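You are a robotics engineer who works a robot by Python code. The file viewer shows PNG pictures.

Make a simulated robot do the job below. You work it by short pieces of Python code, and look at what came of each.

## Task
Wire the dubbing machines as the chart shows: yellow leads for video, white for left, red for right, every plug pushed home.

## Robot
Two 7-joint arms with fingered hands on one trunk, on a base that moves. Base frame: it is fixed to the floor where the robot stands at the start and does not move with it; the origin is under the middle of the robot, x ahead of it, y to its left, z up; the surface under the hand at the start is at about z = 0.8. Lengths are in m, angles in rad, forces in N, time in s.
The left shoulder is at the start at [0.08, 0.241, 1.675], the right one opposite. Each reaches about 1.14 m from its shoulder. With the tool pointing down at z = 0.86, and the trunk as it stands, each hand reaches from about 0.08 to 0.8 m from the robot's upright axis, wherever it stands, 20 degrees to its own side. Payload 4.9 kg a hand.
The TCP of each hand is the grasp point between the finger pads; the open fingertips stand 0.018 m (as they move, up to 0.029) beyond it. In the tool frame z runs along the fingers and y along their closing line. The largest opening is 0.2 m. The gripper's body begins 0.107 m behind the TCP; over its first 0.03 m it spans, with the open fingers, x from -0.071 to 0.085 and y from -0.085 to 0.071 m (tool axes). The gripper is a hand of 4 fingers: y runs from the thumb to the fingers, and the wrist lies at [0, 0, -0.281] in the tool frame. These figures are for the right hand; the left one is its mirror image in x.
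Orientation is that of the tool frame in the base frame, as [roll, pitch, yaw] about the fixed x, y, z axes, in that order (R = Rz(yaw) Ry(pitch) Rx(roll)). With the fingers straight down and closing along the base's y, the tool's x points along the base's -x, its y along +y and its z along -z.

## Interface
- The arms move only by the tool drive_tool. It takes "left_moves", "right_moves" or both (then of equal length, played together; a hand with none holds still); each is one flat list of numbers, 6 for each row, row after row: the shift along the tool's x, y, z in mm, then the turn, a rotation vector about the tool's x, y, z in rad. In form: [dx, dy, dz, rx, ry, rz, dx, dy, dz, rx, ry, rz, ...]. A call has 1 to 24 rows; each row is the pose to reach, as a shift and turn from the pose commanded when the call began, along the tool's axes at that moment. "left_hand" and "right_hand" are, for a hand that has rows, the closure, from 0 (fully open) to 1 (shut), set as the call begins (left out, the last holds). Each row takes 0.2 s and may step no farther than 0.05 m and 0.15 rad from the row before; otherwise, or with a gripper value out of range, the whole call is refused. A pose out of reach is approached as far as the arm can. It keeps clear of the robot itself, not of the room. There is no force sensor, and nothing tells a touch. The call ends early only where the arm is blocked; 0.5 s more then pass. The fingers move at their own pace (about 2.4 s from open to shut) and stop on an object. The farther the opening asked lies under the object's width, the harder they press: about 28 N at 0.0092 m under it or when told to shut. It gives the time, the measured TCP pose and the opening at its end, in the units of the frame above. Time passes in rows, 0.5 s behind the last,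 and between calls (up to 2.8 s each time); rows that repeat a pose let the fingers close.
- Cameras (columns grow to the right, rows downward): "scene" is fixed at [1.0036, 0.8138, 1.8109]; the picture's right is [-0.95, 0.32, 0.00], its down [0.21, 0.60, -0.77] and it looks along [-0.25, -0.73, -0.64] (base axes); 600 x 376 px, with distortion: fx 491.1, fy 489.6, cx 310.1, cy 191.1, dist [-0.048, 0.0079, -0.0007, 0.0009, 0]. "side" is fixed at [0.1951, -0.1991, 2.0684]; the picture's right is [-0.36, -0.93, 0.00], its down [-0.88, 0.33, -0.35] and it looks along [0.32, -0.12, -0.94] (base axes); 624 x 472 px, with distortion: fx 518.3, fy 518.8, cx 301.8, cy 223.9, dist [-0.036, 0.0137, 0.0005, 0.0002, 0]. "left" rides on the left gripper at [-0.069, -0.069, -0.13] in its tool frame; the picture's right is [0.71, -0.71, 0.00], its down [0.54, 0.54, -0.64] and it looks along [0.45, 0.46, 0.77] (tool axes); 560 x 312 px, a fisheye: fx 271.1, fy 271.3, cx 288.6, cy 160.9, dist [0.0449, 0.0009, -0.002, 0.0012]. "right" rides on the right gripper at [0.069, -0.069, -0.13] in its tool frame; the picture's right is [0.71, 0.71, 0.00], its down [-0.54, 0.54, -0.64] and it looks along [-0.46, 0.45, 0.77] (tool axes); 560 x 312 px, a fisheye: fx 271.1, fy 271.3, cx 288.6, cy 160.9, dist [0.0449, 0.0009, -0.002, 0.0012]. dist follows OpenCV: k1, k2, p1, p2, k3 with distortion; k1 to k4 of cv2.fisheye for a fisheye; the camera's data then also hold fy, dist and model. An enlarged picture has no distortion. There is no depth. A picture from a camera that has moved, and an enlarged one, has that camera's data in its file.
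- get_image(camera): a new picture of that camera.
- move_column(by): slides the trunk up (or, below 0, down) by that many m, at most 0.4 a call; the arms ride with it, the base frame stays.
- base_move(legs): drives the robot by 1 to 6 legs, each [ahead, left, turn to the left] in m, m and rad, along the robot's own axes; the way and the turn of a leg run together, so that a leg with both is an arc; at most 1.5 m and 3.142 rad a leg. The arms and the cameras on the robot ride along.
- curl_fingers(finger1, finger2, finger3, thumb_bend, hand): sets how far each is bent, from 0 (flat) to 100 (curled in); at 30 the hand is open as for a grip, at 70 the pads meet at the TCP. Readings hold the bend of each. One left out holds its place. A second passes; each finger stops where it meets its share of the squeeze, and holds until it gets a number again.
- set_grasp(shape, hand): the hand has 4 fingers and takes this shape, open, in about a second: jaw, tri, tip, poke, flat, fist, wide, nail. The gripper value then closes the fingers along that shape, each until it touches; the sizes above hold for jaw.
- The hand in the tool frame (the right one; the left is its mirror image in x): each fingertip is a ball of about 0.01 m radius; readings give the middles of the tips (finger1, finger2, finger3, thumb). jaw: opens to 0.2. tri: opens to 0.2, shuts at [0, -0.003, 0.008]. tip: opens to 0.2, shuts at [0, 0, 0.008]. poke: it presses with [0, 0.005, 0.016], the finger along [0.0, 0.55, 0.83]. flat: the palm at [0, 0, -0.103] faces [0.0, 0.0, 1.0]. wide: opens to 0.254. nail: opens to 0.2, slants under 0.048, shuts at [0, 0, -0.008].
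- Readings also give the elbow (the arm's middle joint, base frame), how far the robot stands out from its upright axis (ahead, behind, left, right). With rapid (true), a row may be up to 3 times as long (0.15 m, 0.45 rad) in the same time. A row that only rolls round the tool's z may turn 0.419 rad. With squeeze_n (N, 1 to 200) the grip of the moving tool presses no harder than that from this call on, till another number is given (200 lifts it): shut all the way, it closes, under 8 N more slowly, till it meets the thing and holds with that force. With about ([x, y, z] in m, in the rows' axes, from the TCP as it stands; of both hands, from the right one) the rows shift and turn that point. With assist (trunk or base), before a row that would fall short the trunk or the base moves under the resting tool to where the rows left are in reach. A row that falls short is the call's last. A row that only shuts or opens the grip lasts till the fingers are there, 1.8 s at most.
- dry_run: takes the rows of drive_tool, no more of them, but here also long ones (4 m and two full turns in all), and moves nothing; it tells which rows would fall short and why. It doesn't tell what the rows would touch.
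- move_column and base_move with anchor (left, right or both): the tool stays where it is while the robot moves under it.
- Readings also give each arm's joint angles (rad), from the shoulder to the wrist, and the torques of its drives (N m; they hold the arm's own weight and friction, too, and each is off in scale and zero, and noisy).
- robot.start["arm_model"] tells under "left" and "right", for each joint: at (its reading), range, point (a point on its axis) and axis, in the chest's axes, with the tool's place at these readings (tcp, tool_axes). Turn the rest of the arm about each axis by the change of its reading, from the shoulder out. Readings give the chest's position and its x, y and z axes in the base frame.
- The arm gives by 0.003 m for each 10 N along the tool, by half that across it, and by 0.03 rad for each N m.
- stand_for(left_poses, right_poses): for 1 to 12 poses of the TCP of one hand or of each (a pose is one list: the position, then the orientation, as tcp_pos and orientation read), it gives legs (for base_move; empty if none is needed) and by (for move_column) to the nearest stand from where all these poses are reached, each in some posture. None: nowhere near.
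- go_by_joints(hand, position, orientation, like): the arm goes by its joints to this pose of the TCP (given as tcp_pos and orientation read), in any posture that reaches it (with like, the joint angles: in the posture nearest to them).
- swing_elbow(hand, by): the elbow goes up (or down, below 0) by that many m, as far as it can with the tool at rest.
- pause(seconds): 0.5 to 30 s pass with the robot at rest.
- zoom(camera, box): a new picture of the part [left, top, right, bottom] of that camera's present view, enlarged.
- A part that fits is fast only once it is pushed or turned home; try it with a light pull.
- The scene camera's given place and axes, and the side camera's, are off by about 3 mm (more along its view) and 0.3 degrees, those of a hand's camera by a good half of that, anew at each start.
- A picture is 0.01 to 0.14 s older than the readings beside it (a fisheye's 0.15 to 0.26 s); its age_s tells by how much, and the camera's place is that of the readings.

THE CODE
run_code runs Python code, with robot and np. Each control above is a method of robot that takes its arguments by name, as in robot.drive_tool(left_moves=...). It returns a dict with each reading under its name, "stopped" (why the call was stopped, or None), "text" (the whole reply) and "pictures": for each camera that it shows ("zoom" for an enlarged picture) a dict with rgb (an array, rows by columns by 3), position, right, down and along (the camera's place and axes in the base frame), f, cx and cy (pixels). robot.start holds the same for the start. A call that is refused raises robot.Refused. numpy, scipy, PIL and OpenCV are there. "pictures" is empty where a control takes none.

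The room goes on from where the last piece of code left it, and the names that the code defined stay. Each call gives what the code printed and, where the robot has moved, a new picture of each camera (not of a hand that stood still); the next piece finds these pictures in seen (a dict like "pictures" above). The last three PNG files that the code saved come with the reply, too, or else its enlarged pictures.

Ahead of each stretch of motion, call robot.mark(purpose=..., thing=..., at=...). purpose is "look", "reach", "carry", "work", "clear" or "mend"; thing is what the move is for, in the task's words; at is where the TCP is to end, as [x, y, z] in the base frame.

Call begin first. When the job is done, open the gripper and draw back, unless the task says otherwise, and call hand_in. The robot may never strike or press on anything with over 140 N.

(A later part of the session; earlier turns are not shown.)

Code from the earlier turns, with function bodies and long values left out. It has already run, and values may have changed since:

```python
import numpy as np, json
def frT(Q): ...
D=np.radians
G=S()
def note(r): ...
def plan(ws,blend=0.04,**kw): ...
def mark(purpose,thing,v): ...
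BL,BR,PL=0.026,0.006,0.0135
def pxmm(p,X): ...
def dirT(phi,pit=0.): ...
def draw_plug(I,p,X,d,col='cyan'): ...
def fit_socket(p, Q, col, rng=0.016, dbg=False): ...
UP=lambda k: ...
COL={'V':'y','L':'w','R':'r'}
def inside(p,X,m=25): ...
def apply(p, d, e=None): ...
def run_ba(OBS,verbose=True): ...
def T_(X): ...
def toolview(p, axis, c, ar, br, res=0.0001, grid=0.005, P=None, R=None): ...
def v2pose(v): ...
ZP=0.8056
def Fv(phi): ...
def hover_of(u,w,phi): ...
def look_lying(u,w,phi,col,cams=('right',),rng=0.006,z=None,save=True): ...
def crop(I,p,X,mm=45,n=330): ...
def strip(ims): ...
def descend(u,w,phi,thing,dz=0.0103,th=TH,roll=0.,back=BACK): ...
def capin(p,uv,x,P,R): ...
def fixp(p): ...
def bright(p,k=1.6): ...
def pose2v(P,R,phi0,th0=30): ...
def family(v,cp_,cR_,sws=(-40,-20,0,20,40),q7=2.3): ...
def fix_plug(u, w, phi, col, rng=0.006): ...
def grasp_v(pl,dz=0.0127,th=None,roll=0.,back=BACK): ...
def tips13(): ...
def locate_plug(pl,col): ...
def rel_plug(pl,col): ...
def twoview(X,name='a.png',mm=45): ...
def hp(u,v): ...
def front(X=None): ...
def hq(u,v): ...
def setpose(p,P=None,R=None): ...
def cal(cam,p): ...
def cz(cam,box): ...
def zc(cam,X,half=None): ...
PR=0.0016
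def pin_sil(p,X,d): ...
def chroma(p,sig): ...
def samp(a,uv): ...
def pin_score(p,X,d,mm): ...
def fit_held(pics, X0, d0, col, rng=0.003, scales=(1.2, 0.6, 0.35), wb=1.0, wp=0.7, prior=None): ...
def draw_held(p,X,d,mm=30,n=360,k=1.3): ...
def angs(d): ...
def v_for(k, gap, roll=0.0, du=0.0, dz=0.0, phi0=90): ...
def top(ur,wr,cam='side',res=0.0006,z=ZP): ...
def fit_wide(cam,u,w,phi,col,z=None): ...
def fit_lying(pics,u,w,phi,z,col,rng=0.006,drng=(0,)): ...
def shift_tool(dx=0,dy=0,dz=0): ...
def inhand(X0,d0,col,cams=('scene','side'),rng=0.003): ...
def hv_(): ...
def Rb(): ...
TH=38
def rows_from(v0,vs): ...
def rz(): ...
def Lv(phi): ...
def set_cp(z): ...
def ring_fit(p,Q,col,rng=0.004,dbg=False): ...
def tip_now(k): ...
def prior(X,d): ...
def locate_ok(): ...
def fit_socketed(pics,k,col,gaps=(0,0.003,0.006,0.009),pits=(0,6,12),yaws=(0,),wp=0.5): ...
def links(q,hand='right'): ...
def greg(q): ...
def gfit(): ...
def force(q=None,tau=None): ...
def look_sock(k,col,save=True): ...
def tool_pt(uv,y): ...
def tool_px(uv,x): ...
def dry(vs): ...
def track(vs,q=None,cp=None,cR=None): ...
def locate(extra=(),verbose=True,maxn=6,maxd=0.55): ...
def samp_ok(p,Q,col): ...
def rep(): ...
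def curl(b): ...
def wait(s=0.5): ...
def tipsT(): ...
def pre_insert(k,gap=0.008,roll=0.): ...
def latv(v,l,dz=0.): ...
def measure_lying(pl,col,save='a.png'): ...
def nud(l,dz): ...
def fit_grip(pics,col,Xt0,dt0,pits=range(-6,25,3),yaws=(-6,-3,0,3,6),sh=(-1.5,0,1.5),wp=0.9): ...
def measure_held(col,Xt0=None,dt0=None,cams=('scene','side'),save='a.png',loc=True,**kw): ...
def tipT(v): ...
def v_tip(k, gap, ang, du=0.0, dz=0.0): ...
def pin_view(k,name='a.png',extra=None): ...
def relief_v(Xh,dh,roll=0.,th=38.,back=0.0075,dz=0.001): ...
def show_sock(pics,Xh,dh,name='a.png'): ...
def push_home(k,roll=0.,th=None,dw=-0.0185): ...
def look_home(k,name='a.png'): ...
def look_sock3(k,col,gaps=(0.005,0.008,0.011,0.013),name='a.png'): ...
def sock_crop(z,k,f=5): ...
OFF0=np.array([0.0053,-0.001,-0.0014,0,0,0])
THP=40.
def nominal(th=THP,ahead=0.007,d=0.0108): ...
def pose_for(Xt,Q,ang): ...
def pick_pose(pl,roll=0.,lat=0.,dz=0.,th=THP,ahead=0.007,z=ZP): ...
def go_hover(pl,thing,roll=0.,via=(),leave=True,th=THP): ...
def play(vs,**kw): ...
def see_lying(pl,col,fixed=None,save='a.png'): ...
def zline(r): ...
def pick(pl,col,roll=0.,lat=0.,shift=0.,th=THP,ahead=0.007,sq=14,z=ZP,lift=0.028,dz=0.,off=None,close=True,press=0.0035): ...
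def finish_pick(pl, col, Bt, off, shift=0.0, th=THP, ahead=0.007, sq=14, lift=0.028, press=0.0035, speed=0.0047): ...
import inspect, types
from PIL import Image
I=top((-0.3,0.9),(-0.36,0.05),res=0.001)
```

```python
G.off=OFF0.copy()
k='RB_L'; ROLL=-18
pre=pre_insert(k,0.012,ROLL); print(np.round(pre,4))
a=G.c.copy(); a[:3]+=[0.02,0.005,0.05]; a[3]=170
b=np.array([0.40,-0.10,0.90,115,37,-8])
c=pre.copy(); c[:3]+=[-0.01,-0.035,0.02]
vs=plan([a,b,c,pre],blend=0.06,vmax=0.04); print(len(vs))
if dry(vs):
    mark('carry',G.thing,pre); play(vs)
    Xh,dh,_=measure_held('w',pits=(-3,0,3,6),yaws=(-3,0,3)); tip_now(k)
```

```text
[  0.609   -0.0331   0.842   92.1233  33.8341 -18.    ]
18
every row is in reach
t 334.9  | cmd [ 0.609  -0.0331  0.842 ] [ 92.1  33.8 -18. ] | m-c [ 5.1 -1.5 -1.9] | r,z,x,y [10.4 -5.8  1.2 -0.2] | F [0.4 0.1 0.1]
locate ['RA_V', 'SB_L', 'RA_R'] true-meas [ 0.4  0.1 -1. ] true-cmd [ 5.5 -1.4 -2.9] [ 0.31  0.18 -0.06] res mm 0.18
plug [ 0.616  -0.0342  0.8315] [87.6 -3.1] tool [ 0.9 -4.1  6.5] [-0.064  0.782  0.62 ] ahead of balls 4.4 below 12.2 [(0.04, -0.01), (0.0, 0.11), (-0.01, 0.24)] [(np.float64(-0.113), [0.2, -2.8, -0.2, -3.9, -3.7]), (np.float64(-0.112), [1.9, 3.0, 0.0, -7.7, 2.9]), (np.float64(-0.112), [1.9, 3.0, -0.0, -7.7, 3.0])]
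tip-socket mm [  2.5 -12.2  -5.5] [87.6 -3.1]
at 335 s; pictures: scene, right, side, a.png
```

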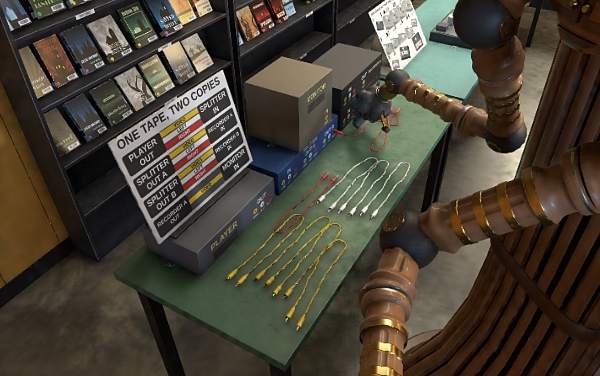

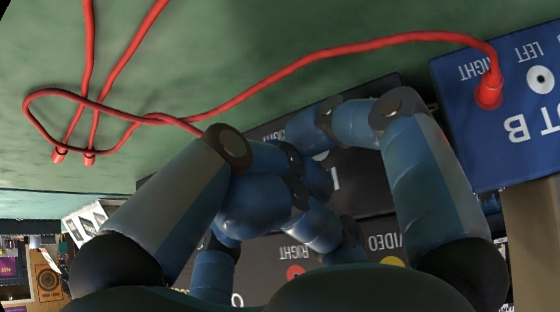

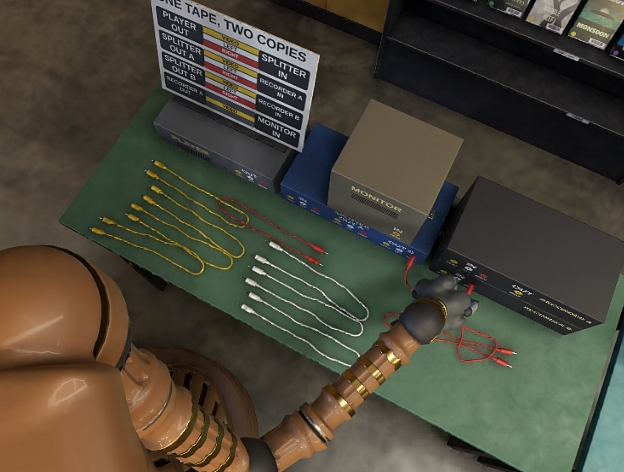

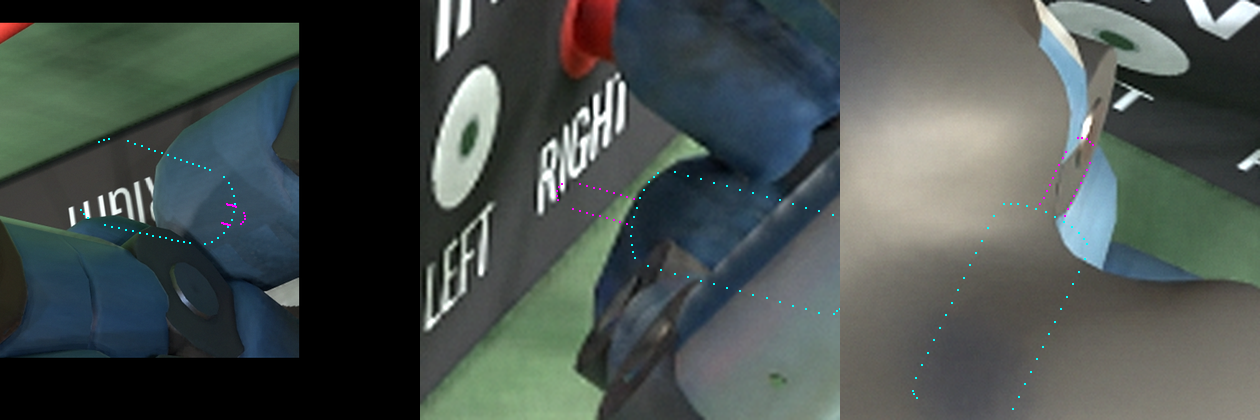

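```python
I=top((0.05,0.55),(-0.33,0.02),res=0.0005); I.save('a.png')
print(G.r['text'])
```

```text
clock: 334.9
left_tcp_pos: [0.8607, 0.6237, 0.8892]
left_orientation: [3.14, -0.002, 3.138]
left_width: 0.1999
left_shape: jaw
left_bend: [30.0, 30.0, 30.0, 30.0]
left_fingertips: [[-0.1099, -0.0003, 0.0076], [0.0007, 0.1104, 0.0081], [0.1101, -0.0002, 0.0076], [-0.0001, -0.1099, 0.0075]]
left_joint angles: [-0.813, 0.888, 1.724, 1.85, -0.876, -1.63, 0.501]
left_joint torques: [-0.51, 20.19, -10.85, 7.81, 0.12, -0.06, -0.05]
left_elbow: [0.6321, 0.2796, 1.1724]
right_tcp_pos: [0.3246, -0.6348, 0.8401]
right_orientation: [2.548, 0.317, 0.762]
right_width: 0.0151
right_shape: fingers
right_bend: [74.0, 100.0, 74.0, 86.0]
right_fingertips: [[0.0116, 0.0, -0.0058], [0.0008, -0.0245, -0.067], [-0.0093, -0.0003, -0.0058], [-0.0002, 0.0213, -0.0251]]
right_joint angles: [-0.23, -0.571, 1.48, 1.677, 0.546, -0.946, -0.492]
right_joint torques: [0.64, -15.28, 9.37, 11.21, -0.11, 1.36, 0.07]
right_elbow: [0.1428, -0.0743, 1.0826]
right joints allow a turn about the tool's z of: [4.014, -3.316]
trunk travel left (down, up): [-0.478, 0.362]
robot x, y, heading: [0.2851, 0.2611, -0.004]
stands out: [0.694, 0.3, 0.486, 0.929]
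chest position: [0.2886, 0.2591, 1.4595]
chest axes: [[1.0, -0.0048, -0.0016], [0.0048, 1.0, 0.0018], [0.0016, -0.0018, 1.0]]
at 335 s; pictures: a.png
```

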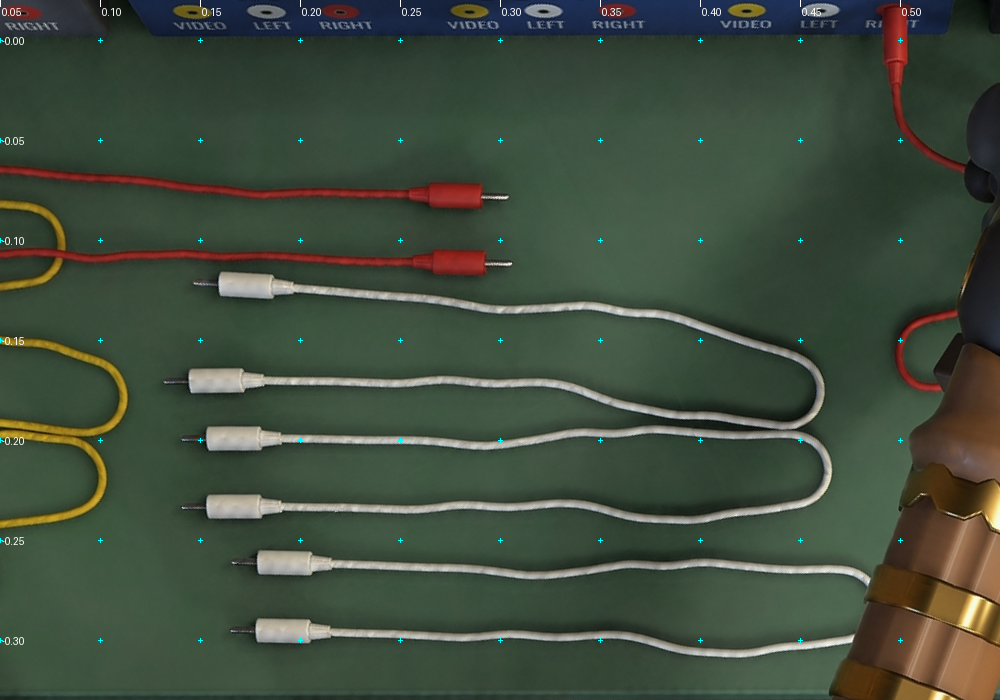

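```python
W1f=fix_plug(0.173,-0.1225,177,'w',0.003); print(W1f)
W1n=fix_plug(0.158,-0.170,180,'w',0.003); print(W1n)
up=G.c.copy(); up[:3]+=[-0.01,-0.04,0.045]; up[5]=-10
h=pick_pose(W1f,-4,dz=0.030)-OFF0; print(np.round(h,4))
vs=plan([up]); mark('mend','white lead, first plug',h); play(vs,squeeze_n=200)
curl(45)
b=np.array([0.38,-0.11,0.90,130,39,-6])
vs=plan([b,h],blend=0.08)
if dry(vs): play(vs)
x=see_lying(W1f,'w',fixed=True)
```

```text
plug [([0.1734, -0.1224, 176.4109], 0.78), ([0.1749, -0.1225, 177.4306], 0.42)]
[  0.1734  -0.1224 176.4109]
plug [([0.1585, -0.1701, 180.3244], 0.78), ([0.16, -0.1701, 181.477], 0.35)]
[  0.1585  -0.1701 180.3244]
[  0.1691  -0.1217   0.8407 176.4109  40.      -4.    ]
t 336.4  | cmd [ 0.599  -0.0731  0.887 ] [ 92.1  33.8 -10. ] | m-c [ 5.9 -0.5 -1.6] | r,z,x,y [10.4 -5.8  1.2 -0.2] | F [-0.2 -0.3 -0.1]
curl 45 t 337.7  | cmd [ 0.599  -0.0731  0.887 ] [ 92.1  33.8 -10. ] | m-c [ 6.1 -0.6 -1.6] | r,z,x,y [48.6  8.4  1.4  0.1] | F [ 0.2  0.1 -0.2]
every row is in reach
t 341.1  | cmd [ 0.1691 -0.1217  0.8407] [176.4  40.   -4. ] | m-c [ 5.4 -2.  -2.2] | r,z,x,y [71.6  7.6 -0.4 -0.5] | F [ 0.4 -0.5  0.7]
locate ['SA_V', 'plug'] true-meas [ 2.7 -1.5  0.8] true-cmd [ 8.1 -3.5 -1.4] [ 0.17 -0.13  0.06] res mm 0.14
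hand-cam plug [  0.1736  -0.1224 176.5823] 0.64 vs given mm [ 0.1 -0. ] 0.2
at 341 s; pictures: scene, right, side, a.png
```

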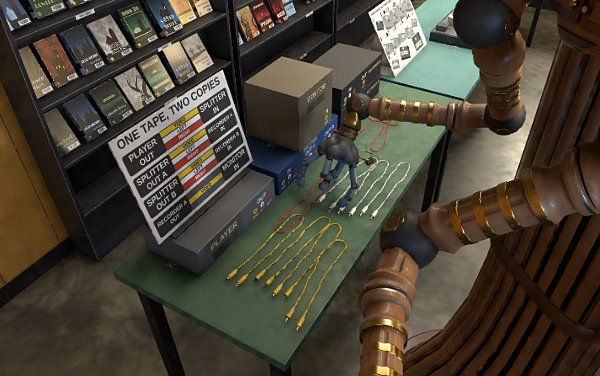

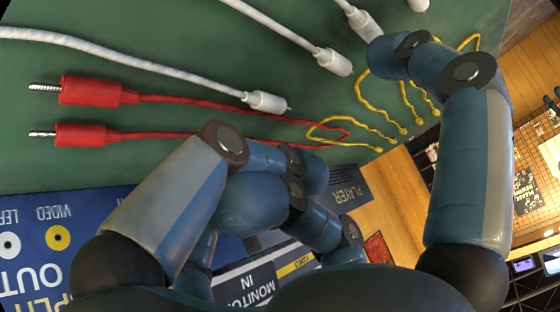

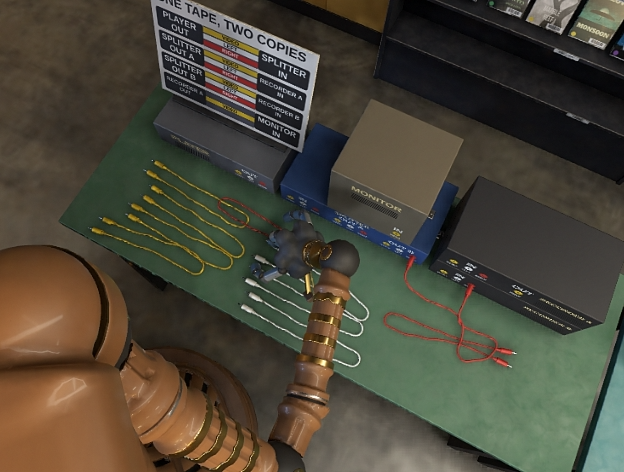

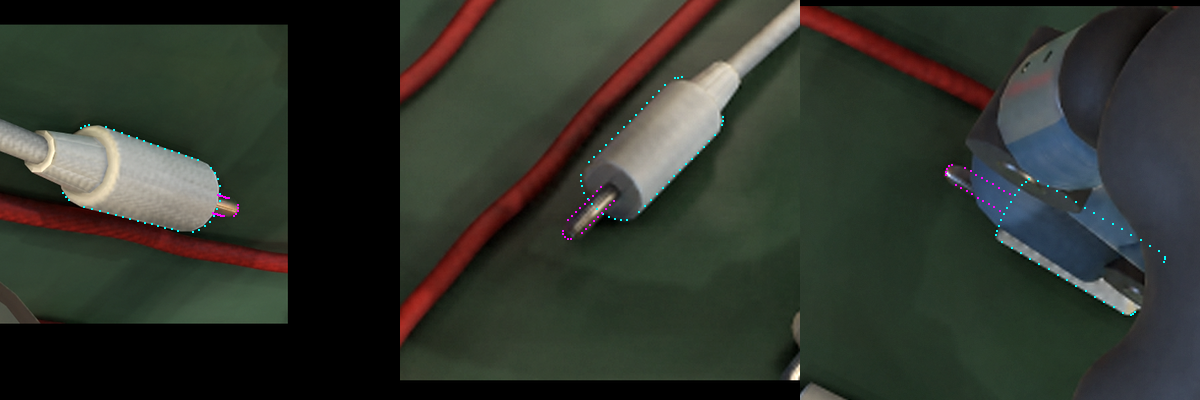

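```python
r=robot.get_image(camera='right'); print([k for k in r.keys()][:6], r.get('right_tcp_pos'), G.r['right_tcp_pos'])
if r.get('right_tcp_pos') is not None: note(r); rep()
R1f=np.array([.278,-.0775,-2]); R1n=np.array([.278,-.1105,-1]); W2f=np.array([.1675,-.199,180]);
locate(extra=[(*W1f,'w')])
locate(extra=[(*W1n,'w'),(*R1f,'r'),(*R1n,'r'),(*W2f,'w')])
locate(extra=[(*W1f,'w'),(*W1n,'w'),(*R1f,'r'),(*R1n,'r'),(*W2f,'w')])
for pl,c in((W1f,'w'),(W1n,'w'),(W2f,'w'),(R1f,'r'),(R1n,'r')):
    p=fixp(zc('right',frT([pl[0],pl[1],ZP]))); x,q=fit_lying([p],*pl,ZP,c,0.004); print(np.round((x-pl)*[1000,1000,1],1),round(q,2))
Image.new('RGB',(8,8)).save('a.png')
```

```text
['stopped', 'text', 'taken', 'pictures'] None [0.5966, -0.2782, 0.8385]
locate ['SA_V', 'plug'] true-meas [ 2.6 -1.4  0.7] true-cmd [ 8.  -3.4 -1.5] [ 0.16 -0.12  0.08] res mm 0.16
locate ['SA_V', 'plug', 'plug'] true-meas [ 2.2 -1.2  0.6] true-cmd [ 7.6 -3.2 -1.5] [ 0.01 -0.1   0.07] res mm 0.29
locate ['SA_V', 'plug', 'plug', 'plug', 'plug'] true-meas [ 2.2 -1.2  0.5] true-cmd [ 7.7 -3.2 -1.6] [ 0.01 -0.11  0.  ] res mm 0.37
[ 0.   0.1 -0. ] 0.62
[ 0.4 -0.1  0.2] 0.76
[-0.3 -0.1  0.3] 0.61
[0.3 0.3 0.6] 0.72
[ 2.2 -0.   0.3] 0.74
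at 341 s; pictures: a.png
```

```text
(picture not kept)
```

```python
def lin(a,b,n): return [a+(b-a)*x for x in np.linspace(0,1,n+1)[1:]]
def dzv(v,dz): v=v.copy(); v[2]+=dz; return v
pl=W1f; off=G.t-G.c; off[3:]=0; AH=0.0055
Bt=pick_pose(pl,-4,ahead=AH); B=Bt-off
mark('reach',G.thing,B)
play([dzv(B,0.029)],squeeze_n=7.9); curl(100)
r=rz()[0]; n=int(np.clip(round(((r-0.036)/0.018-0.5)/0.2),1,8))
play(lin(G.c,dzv(B,0.023),n))
play([dzv(B,0.019)],squeeze_n=1)
r0=rz()[0]
rr=robot.curl_fingers(hand='right',finger2=100); note(rr); rep()
frozen=(r0-rz()[0])<0.0025
print('frozen',frozen)
if not frozen:
    sp=(r0-rz()[0])/1.1; print('speed',sp)
    finish_pick(pl,'w',Bt,off,ahead=AH,speed=sp,press=0.003)
else: Image.new('RGB',(8,8)).save('a.png')
```

```text
t 341.7  | cmd [ 0.1653 -0.1194  0.8399] [176.4  40.   -4. ] | m-c [ 5.7 -2.2 -1.2] | r,z,x,y [71.6  7.6 -0.4 -0.5] | F [0.3 0.1 0.2]
curl 100 t 343.0  | cmd [ 0.1653 -0.1194  0.8399] [176.4  40.   -4. ] | m-c [ 5.4 -2.3 -1.2] | r,z,x,y [54.   7.2 -0.2 -0. ] | F [ 0.1 -0.2  0.4]
t 343.9  | cmd [ 0.1653 -0.1194  0.8339] [176.4  40.   -4. ] | m-c [ 4.6 -2.1 -1.9] | r,z,x,y [40.5  4.2  0.1 -0.1] | F [ 0.4 -0.   0.3]
t 344.6  | cmd [ 0.1653 -0.1194  0.8299] [176.4  40.   -4. ] | m-c [ 6.2 -2.3 -2. ] | r,z,x,y [34.9  1.7  0.2 -0.3] | F [ 0.8 -0.3  0.8]
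t 345.9  | cmd [ 0.1653 -0.1194  0.8299] [176.4  40.   -4. ] | m-c [ 5.2 -0.6 -2.7] | r,z,x,y [28.4 -0.8  0.5  0. ] | F [ 0.2 -0.2  0.5]
frozen False
speed 0.005909090909090907
t 348.0  | cmd [ 0.1653 -0.1194  0.8109] [176.4  40.   -4. ] | m-c [ 6.  -2.  -1.2] | r,z,x,y [19.1 -6.2  1.7  1. ] | F [-1.   0.5 -4.3]
t 348.5  | cmd [ 0.1653 -0.1194  0.8109] [176.4  40.   -4. ] | m-c [ 6.  -2.  -1.5] | r,z,x,y [18.  -6.6  2.8  1.3] | F [-0.9  1.  -3.5]
t 350.6  | cmd [ 0.1653 -0.1194  0.8359] [176.4  40.   -4. ] | m-c [ 3.7 -2.2 -2.6] | r,z,x,y [15.1 -8.9  5.7  2. ] | F [-0.4  0.   0.1]
locate ['SA_V'] true-meas [1.7 0.4 0.8] true-cmd [ 5.3 -1.8 -1.8] [ 0.23 -0.11 -0.1 ] res mm 0.08
plug [ 0.1718 -0.1265  0.8321] [173.4 -11.6] tool [ 5.3 -2.2  0.3] [-0.041  0.619  0.784] ahead of balls 5.6 below 7.4 [(-0.0, -0.01), (-0.02, 0.26), (0.05, 0.1)] [(np.float64(-0.11), [-1.3, 0.1, -0.4, -11.7, -2.4]), (np.float64(-0.091), [0.4, 0.7, -0.4, -16.6, -2.6]), (np.float64(-0.077), [1.5, 0.0, -0.5, -0.7, 2.2])]
at 351 s; pictures: scene, right, side, a.png
```

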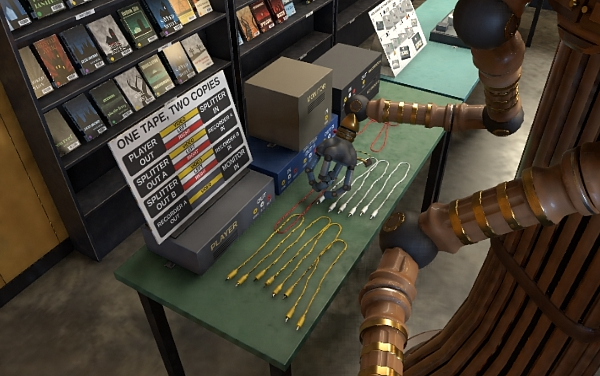

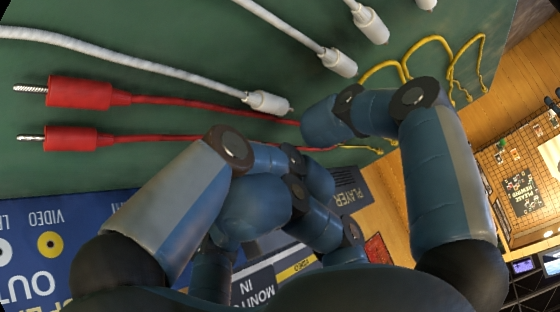

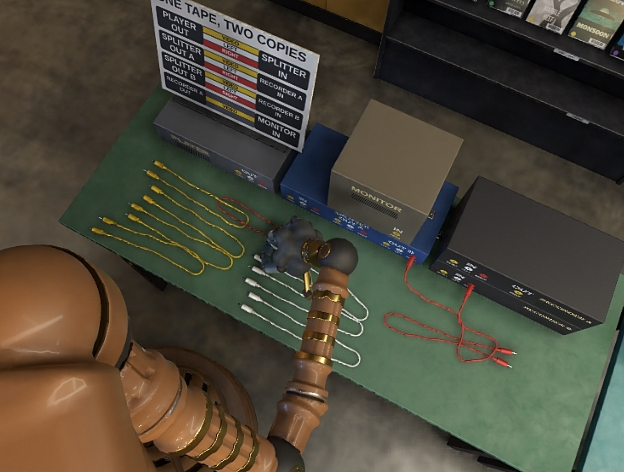

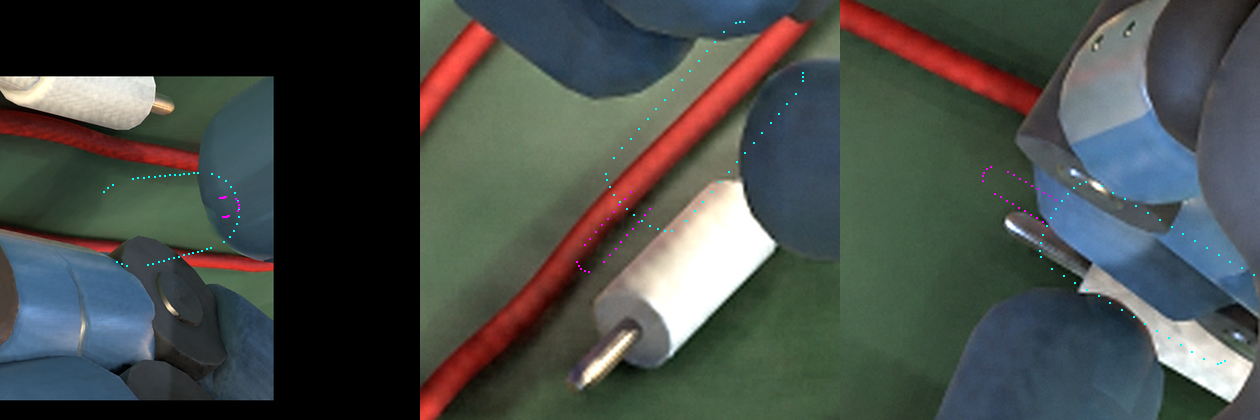

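```python
print(tips13())
W1f2=fix_plug(0.1734,-0.125,177,'w',0.005)
locate(extra=[(*W1n,'w'),(*R1f,'r'),(*W2f,'w')])
p=fixp(zc('right',frT([W1f[0],W1f[1],ZP]),(30,30))); x,q=fit_lying([p],*W1f,ZP,'w',0.006); print(x,q)
X=frT([x[0],x[1],ZP])
strip([draw_held(a,X,dirT(x[2]),mm=45,n=400,k=1.2) for a in [p,zc('scene',X,(20,12.5)),zc('side',X,(20,15))]]).save('a.png')
print([np.round(t*1000,1) for t in tipsT()])
```

```text
([0.0208, 0.0026, -0.0054], [-0.0094, 0.0013, -0.0124])
plug [([0.173, -0.1234, 177.4801], 0.14), ([0.1732, -0.1237, 177.7032], 0.3)]
locate ['SA_V', 'plug', 'plug', 'plug'] true-meas [ 1.8 -0.   0.5] true-cmd [ 5.5 -2.3 -2.1] [ 0.29 -0.15 -0.19] res mm 0.39
[  0.1743  -0.1239 176.1087] 0.6465439200401306
[array([ 171. , -142.9,   38.5]), array([ 178.2, -113.5,   45.2])]
at 351 s; pictures: a.png
```

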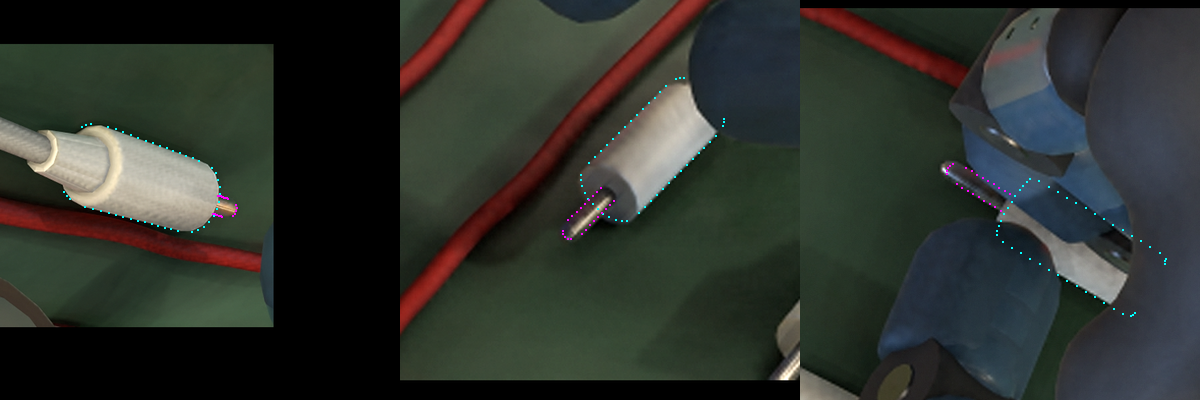

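```python
pl=np.array([0.1740,-0.1238,176.5]); off=G.t-G.c; off[3:]=0
dt=np.array([0,np.cos(D(40)),np.sin(D(40))]);upv=np.array([0,np.sin(D(40)),-np.cos(D(40))])
Xt=np.array([0.0052,0.002,-0.010])+0.0055*dt-0.0113*upv
B=pose_for(Xt,[pl[0],pl[1],ZP],[pl[2]+2,40,5])-off
print(np.round(B,4))
mark('mend',G.thing,B)
a=dzv(B,0.012)
play(lin(G.c,a,3)+lin(a,B,3),squeeze_n=12)
print(np.round(force(),1),tips13())
Image.new('RGB',(8,8)).save('a.png')
locate(extra=[(*W1n,'w'),(*R1f,'r'),(*W2f,'w')]); print([np.round(t*1000,1) for t in tipsT()])
X=frT([pl[0],pl[1],ZP])
strip([draw_held(a,X,dirT(pl[2]),mm=45,n=400,k=1.3) for a in [fixp(zc('right',X,(30,30))),zc('scene',X,(20,12.5)),zc('side',X,(20,15))]]).save('a.png')
```

```text
[  0.1692  -0.1162   0.8096 178.5     40.       5.    ]
t 352.3  | cmd [ 0.1692 -0.1162  0.8096] [178.5  40.    5. ] | m-c [ 4.6 -2.4 -1.2] | r,z,x,y [15.  -9.4  5.8  1.5] | F [0.6 0.1 0.6]
[0.6 0.1 0.6] ([0.0208, 0.0026, -0.0054], [-0.0091, 0.0004, -0.0135])
locate ['SI_L', 'P_R', 'plug', 'plug'] true-meas [ 0.1 -0.5 -0.6] true-cmd [ 4.8 -3.  -1.8] [ 0.26  0.17 -0.17] res mm 0.15
[array([ 175.1, -139.4,   15.7]), array([ 182.6, -109.4,   18. ])]
at 352 s; pictures: scene, right, side, a.png
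```

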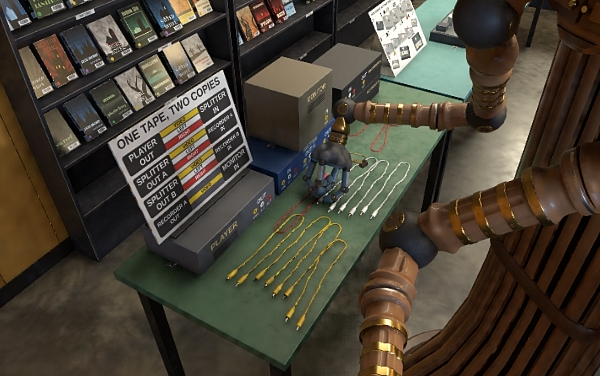

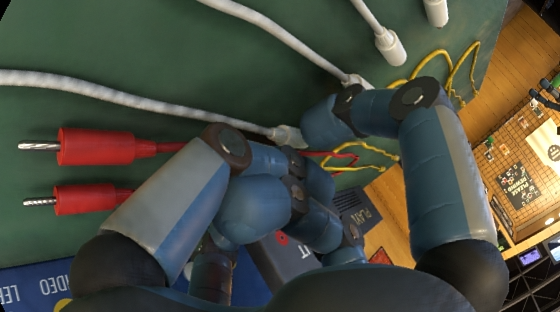

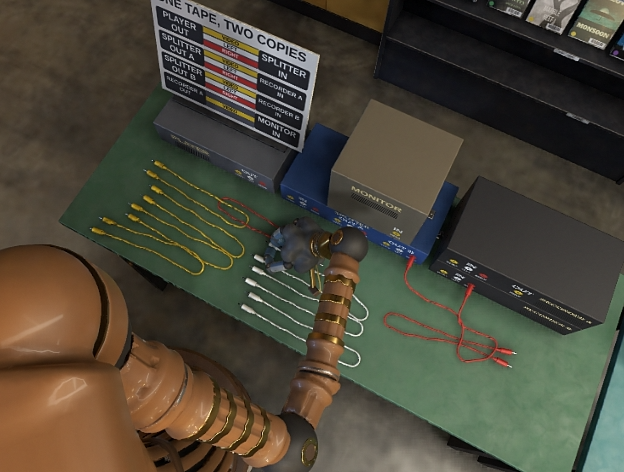

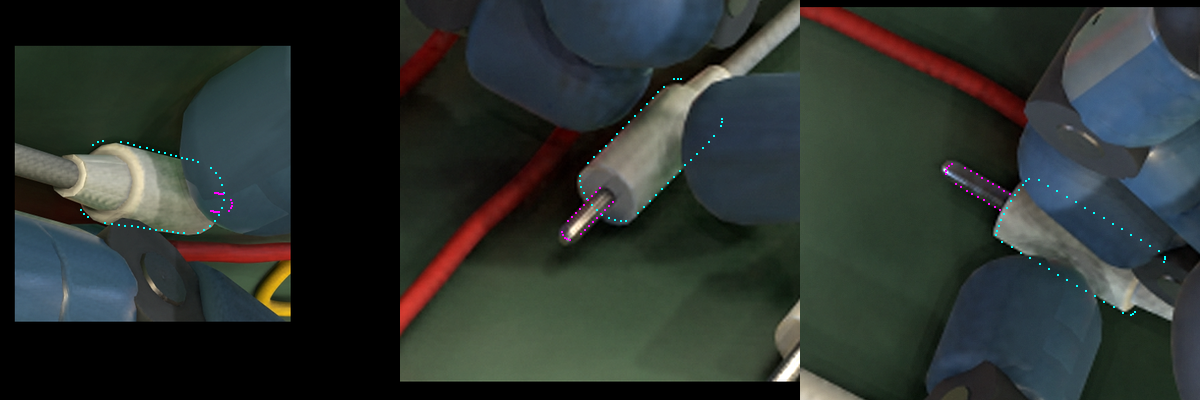

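```python
rr=robot.curl_fingers(hand='right',finger1=100); note(rr); rep(); print(tips13())
Pz=G.c.copy(); Pz[2]-=0.002; Pz[5]=3
Lf=Pz.copy(); Lf[2]+=0.03; Lf[:3]+=Fv(pl[2])*0.002
mark('carry',G.thing,Lf)
play([Pz,Pz]+[Pz+(Lf-Pz)*x for x in (0.1,0.3,0.55,0.8,1)]); print(tips13())
Xt,dt=nominal(40,0.0055,0.0085); Xt[2]+=rz()[1]+0.0093; Xt[1]+=0.001
_=measure_held('w',Xt,dt,pits=(-3,0,3,6,9),yaws=(-9,-6,-3,0,3,6,9))
```

```text
t 353.6  | cmd [ 0.1692 -0.1162  0.8096] [178.5  40.    5. ] | m-c [ 4.7 -2.1 -0.3] | r,z,x,y [ 12.2 -10.    2.7   0.1] | F [ 0.5 -0.2  0.5]
([0.0149, 0.0002, -0.0089], [-0.0095, 0.0, -0.011])
t 355.4  | cmd [ 0.1672 -0.1161  0.8376] [178.5  40.    3. ] | m-c [ 4.6 -2.  -0.1] | r,z,x,y [12.8 -9.2  2.   0.4] | F [ 0.  -0.3  0.7]
([0.0149, 0.0002, -0.0089], [-0.0108, 0.0007, -0.0096])
locate ['SA_V'] true-meas [-0.3 -0.4 -1.9] true-cmd [ 4.3 -2.4 -2. ] [0.18 0.01 0.14] res mm 0.11
plug [ 0.1707 -0.1209  0.8341] [178.2   1.8] tool [ 2.3 -0.4  1.7] [-0.006  0.786  0.618] ahead of balls 6.4 below 8.8 [(0.13, 0.01), (0.09, 0.2), (0.04, 0.46)] [(np.float64(-0.278), [0.5, -0.8, 0.3, 1.8, -0.4]), (np.float64(-0.278), [0.5, -0.8, 0.3, 1.8, -0.4]), (np.float64(-0.278), [0.5, -0.8, 0.3, 1.8, -0.4])]
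at 355 s; pictures: scene, right, side, a.png
```

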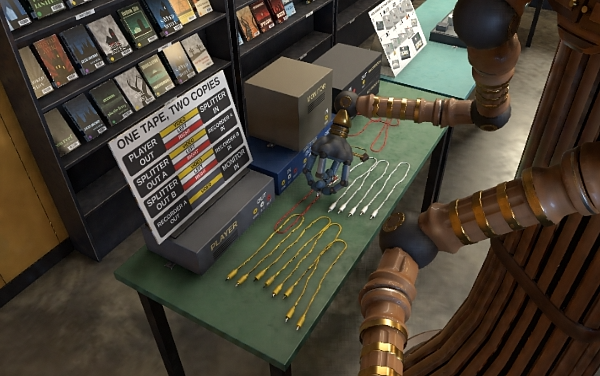

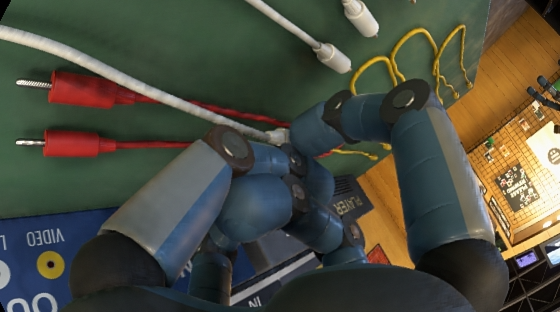

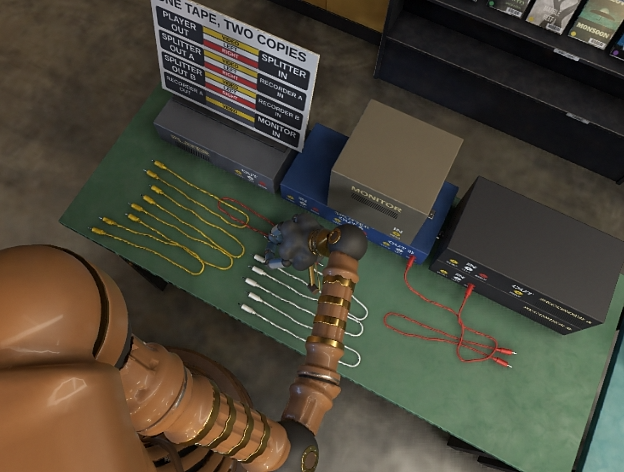

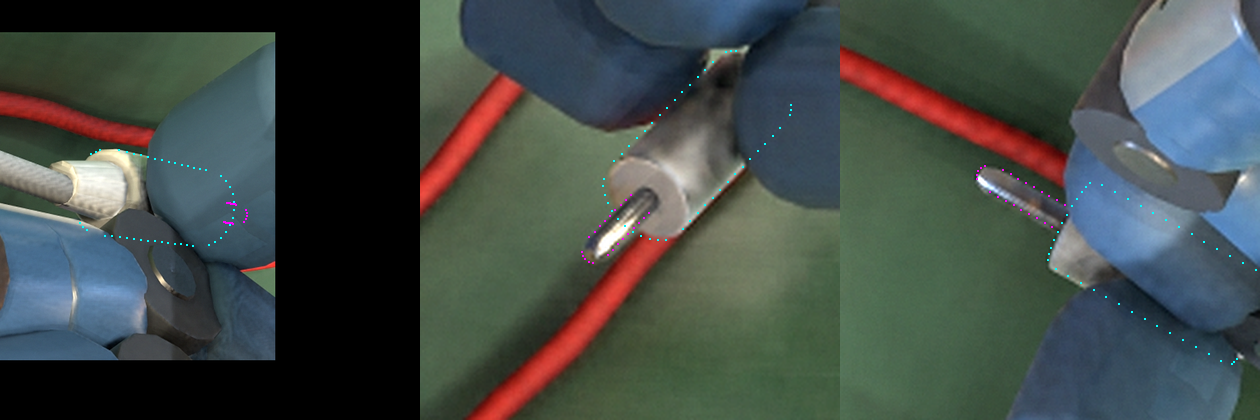

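```python
G.off=OFF0.copy(); G.off[:3]=[0.0055,-0.0014,-0.002]
k='RB_L'; ROLL=-18
pre=pre_insert(k,0.012,ROLL); print(np.round(pre,4))
a=np.array([0.172,-0.115,0.88,155,40,2]); b=np.array([0.24,-0.10,0.905,110,39,-2]); c=np.array([0.50,-0.085,0.89,92,38,-12])
d=pre.copy(); d[:3]+=[-0.005,-0.025,0.012]
vs=plan([a,b,c,d,pre],blend=0.06,vmax=0.032,acc=0.2); print(len(vs))
if dry(vs) and len(vs)<=24:
    mark('carry',G.thing,pre); play(vs)
    Xh,dh,_=measure_held('w',pits=(-3,0,3,6),yaws=(-3,0,3)); tip_now(k)
```

```text
[  0.6109  -0.0334   0.8398  90.3817  38.057  -18.    ]
25
every row is in reach
at 355 s; pictures: scene, side
```

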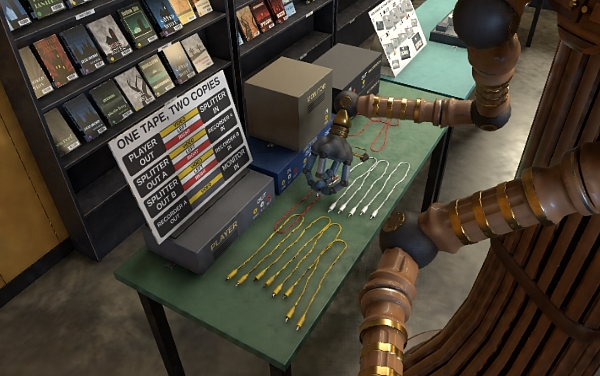

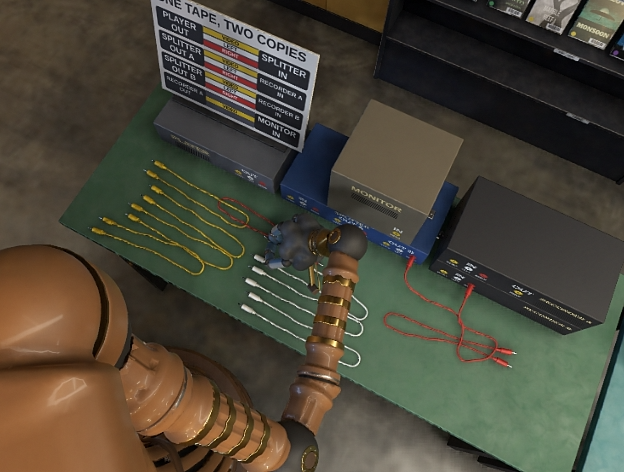

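```python
def plan24(ws,blend=0.06,vmax=0.032,acc=0.2,**kw):
    while True:
        vs=plan(ws,blend=blend,vmax=vmax,acc=acc,**kw)
        if len(vs)<=24 or vmax>=0.046: return vs
        vmax=min(0.046,vmax+0.002)
vs=plan24([a,b,c,d,pre]); print(len(vs))
mark('carry',G.thing,pre); play(vs)
Xh,dh,_=measure_held('w',pits=(-3,0,3,6),yaws=(-3,0,3)); tip_now(k)
```

```text
24
t 360.7  | cmd [ 0.6109 -0.0334  0.8398] [ 90.4  38.1 -18. ] | m-c [ 4.6 -3.2 -2. ] | r,z,x,y [  9.6 -10.6   0.7   1.1] | F [ 0.8  0.8 -0.8]
locate ['RA_V', 'SB_L', 'RA_R'] true-meas [ 0.3  1.9 -0.2] true-cmd [ 4.9 -1.4 -2.1] [0.11 0.11 0.26] res mm 0.09
plug [ 0.6168 -0.0322  0.834 ] [93.8 -5.2] tool [ 0.2 -0.3  4.5] [0.083 0.739 0.669] ahead of balls 9.9 below 11.4 [(0.05, 0.02), (0.0, 0.18), (-0.01, 0.16)] [(np.float64(-0.114), [1.8, -2.2, -0.5, -4.0, 4.8]), (np.float64(-0.114), [1.8, -2.1, -0.5, -4.1, 4.7]), (np.float64(-0.114), [1.8, -2.1, -0.5, -4.0, 4.8])]
tip-socket mm [  0.3 -10.3  -3.9] [93.8 -5.2]
at 361 s; pictures: scene, right, side, a.png
```

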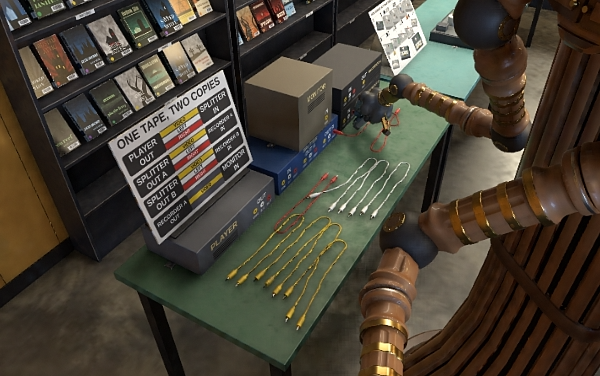

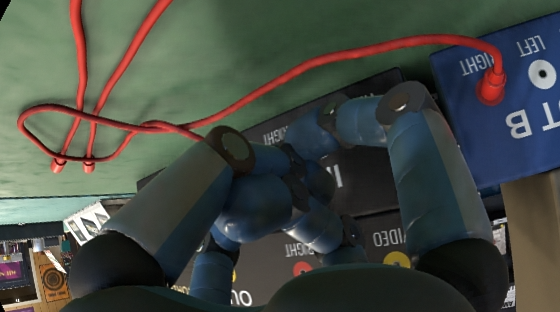

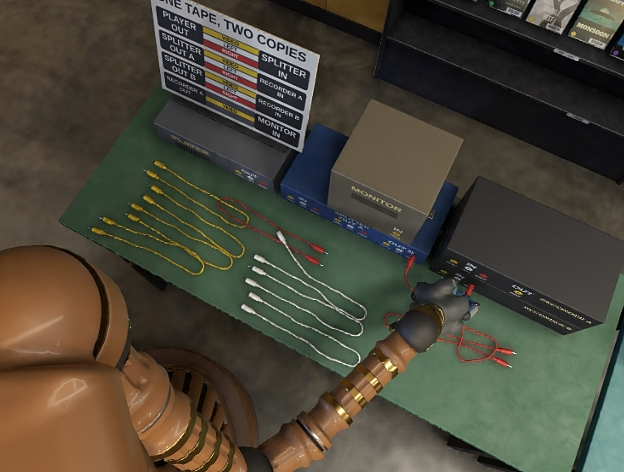

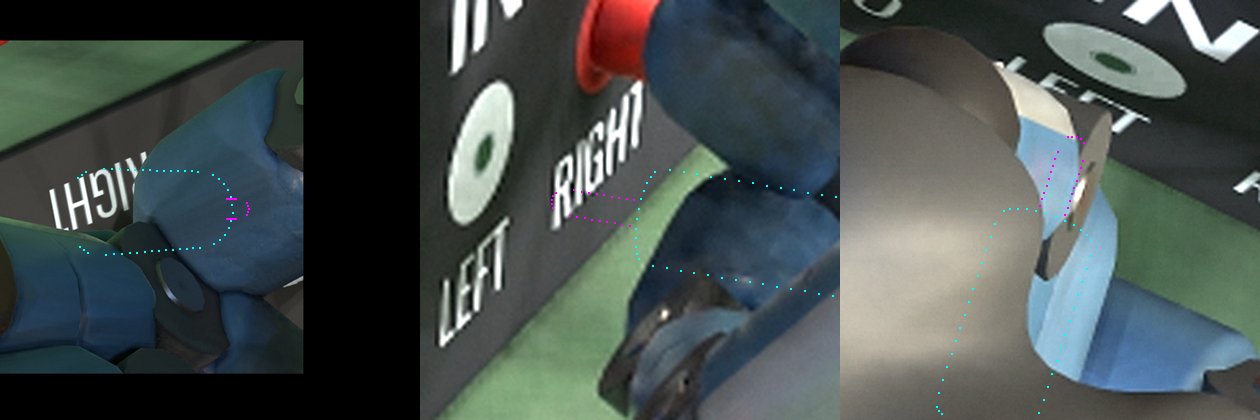

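```python
import linecache,re
ks=sorted([k for k in linecache.cache if re.match(r'code\d+$',k)],key=lambda s:int(s[4:]))
print(len(ks),ks[0],ks[-1])
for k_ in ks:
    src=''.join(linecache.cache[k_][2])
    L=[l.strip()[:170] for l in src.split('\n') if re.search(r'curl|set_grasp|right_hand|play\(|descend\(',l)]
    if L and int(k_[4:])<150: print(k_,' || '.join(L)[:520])
top((0.05,0.55),(-0.25,0.02),res=0.0005).save('a.png')
```

```text
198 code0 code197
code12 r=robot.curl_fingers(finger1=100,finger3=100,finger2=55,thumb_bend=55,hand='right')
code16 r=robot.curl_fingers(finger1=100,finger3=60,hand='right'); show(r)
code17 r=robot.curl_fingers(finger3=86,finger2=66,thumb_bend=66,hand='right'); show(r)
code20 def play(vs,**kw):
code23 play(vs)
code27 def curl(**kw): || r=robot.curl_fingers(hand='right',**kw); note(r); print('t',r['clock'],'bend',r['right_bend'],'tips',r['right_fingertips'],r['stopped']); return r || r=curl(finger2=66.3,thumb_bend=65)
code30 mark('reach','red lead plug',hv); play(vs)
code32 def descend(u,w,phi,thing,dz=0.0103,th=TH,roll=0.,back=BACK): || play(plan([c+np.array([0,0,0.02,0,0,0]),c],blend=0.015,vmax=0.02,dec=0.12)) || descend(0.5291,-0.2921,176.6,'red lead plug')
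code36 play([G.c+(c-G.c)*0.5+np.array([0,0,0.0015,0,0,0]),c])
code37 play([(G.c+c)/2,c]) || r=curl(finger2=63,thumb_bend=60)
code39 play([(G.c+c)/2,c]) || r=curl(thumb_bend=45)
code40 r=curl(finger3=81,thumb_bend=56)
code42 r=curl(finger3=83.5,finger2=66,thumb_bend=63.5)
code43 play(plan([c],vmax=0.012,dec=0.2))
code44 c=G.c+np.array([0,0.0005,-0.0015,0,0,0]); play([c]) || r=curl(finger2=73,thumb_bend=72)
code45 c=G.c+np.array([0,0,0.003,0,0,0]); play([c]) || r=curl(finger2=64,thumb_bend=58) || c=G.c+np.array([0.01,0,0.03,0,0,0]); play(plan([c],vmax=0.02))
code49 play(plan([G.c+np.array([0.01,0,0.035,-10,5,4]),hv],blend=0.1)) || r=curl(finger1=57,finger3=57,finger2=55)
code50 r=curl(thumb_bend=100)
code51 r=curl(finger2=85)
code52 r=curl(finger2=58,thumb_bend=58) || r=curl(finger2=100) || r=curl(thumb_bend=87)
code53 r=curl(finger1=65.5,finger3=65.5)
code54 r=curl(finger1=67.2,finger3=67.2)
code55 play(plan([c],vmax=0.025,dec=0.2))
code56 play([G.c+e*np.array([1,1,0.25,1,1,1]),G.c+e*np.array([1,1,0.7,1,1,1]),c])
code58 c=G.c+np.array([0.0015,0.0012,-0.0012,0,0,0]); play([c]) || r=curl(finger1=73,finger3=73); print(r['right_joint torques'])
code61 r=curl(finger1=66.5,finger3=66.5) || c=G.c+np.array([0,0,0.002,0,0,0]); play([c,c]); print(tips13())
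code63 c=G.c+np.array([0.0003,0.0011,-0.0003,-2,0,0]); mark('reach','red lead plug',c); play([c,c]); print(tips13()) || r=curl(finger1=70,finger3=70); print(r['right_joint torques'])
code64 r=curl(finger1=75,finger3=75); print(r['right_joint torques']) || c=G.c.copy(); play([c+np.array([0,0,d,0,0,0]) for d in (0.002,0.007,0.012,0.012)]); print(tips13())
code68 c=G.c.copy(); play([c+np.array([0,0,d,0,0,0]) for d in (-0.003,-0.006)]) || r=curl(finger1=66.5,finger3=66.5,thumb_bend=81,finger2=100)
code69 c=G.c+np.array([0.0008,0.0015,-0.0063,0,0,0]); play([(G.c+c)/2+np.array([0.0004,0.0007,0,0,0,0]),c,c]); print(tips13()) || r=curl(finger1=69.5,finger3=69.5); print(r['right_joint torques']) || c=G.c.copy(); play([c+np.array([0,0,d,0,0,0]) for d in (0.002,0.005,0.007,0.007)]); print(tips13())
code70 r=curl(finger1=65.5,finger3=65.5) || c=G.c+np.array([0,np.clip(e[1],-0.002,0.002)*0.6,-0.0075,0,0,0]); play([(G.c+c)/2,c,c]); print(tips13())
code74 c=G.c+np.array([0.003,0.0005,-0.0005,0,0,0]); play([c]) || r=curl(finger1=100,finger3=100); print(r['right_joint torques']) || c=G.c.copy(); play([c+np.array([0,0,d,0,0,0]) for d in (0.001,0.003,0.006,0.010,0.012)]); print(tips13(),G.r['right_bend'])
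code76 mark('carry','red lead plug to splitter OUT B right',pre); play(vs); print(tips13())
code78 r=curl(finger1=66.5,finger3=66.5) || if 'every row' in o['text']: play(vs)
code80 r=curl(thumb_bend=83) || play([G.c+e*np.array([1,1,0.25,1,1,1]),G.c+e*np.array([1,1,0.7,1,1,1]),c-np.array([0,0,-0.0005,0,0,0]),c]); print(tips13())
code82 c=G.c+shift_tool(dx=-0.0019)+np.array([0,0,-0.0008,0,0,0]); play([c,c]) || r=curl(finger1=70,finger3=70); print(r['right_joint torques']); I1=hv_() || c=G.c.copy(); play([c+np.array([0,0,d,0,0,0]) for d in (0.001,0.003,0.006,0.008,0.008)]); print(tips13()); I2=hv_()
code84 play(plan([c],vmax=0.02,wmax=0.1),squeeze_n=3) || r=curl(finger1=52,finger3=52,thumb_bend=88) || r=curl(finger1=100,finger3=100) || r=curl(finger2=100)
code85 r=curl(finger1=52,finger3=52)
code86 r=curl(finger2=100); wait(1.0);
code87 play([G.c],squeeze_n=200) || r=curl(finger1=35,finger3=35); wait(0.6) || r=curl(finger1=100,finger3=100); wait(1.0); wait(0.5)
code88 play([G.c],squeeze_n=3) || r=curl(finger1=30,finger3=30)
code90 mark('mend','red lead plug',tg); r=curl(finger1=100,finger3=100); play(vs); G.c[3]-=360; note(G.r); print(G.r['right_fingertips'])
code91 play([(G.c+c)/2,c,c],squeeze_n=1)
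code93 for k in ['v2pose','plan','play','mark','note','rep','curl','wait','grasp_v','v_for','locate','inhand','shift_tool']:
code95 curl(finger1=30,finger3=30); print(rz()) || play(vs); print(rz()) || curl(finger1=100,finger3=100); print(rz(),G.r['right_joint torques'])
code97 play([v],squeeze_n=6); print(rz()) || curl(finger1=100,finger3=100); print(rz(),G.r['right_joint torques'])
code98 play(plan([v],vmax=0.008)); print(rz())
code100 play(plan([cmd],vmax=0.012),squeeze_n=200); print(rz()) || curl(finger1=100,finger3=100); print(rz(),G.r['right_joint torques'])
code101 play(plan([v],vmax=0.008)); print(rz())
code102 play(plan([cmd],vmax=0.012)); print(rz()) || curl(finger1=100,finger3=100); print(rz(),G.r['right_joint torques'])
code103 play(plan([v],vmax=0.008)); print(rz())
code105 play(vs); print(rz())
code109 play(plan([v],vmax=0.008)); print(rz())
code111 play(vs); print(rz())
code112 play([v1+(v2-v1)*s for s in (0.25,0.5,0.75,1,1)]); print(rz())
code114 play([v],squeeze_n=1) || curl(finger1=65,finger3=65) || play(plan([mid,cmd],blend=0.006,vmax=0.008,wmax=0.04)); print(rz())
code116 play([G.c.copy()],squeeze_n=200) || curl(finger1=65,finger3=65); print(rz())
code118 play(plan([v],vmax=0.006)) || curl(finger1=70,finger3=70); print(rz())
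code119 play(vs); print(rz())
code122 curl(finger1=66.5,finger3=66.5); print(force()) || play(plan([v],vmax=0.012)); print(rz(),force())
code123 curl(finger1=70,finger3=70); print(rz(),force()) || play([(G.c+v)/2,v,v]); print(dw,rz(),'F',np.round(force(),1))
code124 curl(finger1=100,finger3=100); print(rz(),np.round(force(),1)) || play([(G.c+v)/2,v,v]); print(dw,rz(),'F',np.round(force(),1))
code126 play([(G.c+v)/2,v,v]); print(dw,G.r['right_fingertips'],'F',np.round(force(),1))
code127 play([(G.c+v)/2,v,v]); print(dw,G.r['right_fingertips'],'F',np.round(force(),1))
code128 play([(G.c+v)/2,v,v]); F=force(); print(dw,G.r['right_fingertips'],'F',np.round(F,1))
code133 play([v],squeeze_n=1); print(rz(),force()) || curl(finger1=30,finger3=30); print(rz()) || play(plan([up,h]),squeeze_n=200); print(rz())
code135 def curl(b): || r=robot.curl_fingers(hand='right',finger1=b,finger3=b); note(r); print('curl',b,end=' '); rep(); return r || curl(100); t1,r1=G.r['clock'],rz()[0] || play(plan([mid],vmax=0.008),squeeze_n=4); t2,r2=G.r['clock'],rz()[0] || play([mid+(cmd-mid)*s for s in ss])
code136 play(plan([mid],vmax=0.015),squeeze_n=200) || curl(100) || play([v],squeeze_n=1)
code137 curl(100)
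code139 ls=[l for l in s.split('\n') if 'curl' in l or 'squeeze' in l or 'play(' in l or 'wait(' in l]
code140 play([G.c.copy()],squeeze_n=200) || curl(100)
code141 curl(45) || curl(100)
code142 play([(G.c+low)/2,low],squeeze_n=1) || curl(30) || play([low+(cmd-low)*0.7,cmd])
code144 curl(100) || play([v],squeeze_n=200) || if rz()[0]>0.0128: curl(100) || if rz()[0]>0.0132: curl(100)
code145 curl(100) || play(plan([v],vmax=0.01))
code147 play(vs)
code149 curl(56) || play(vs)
at 361 s; pictures: a.png
```

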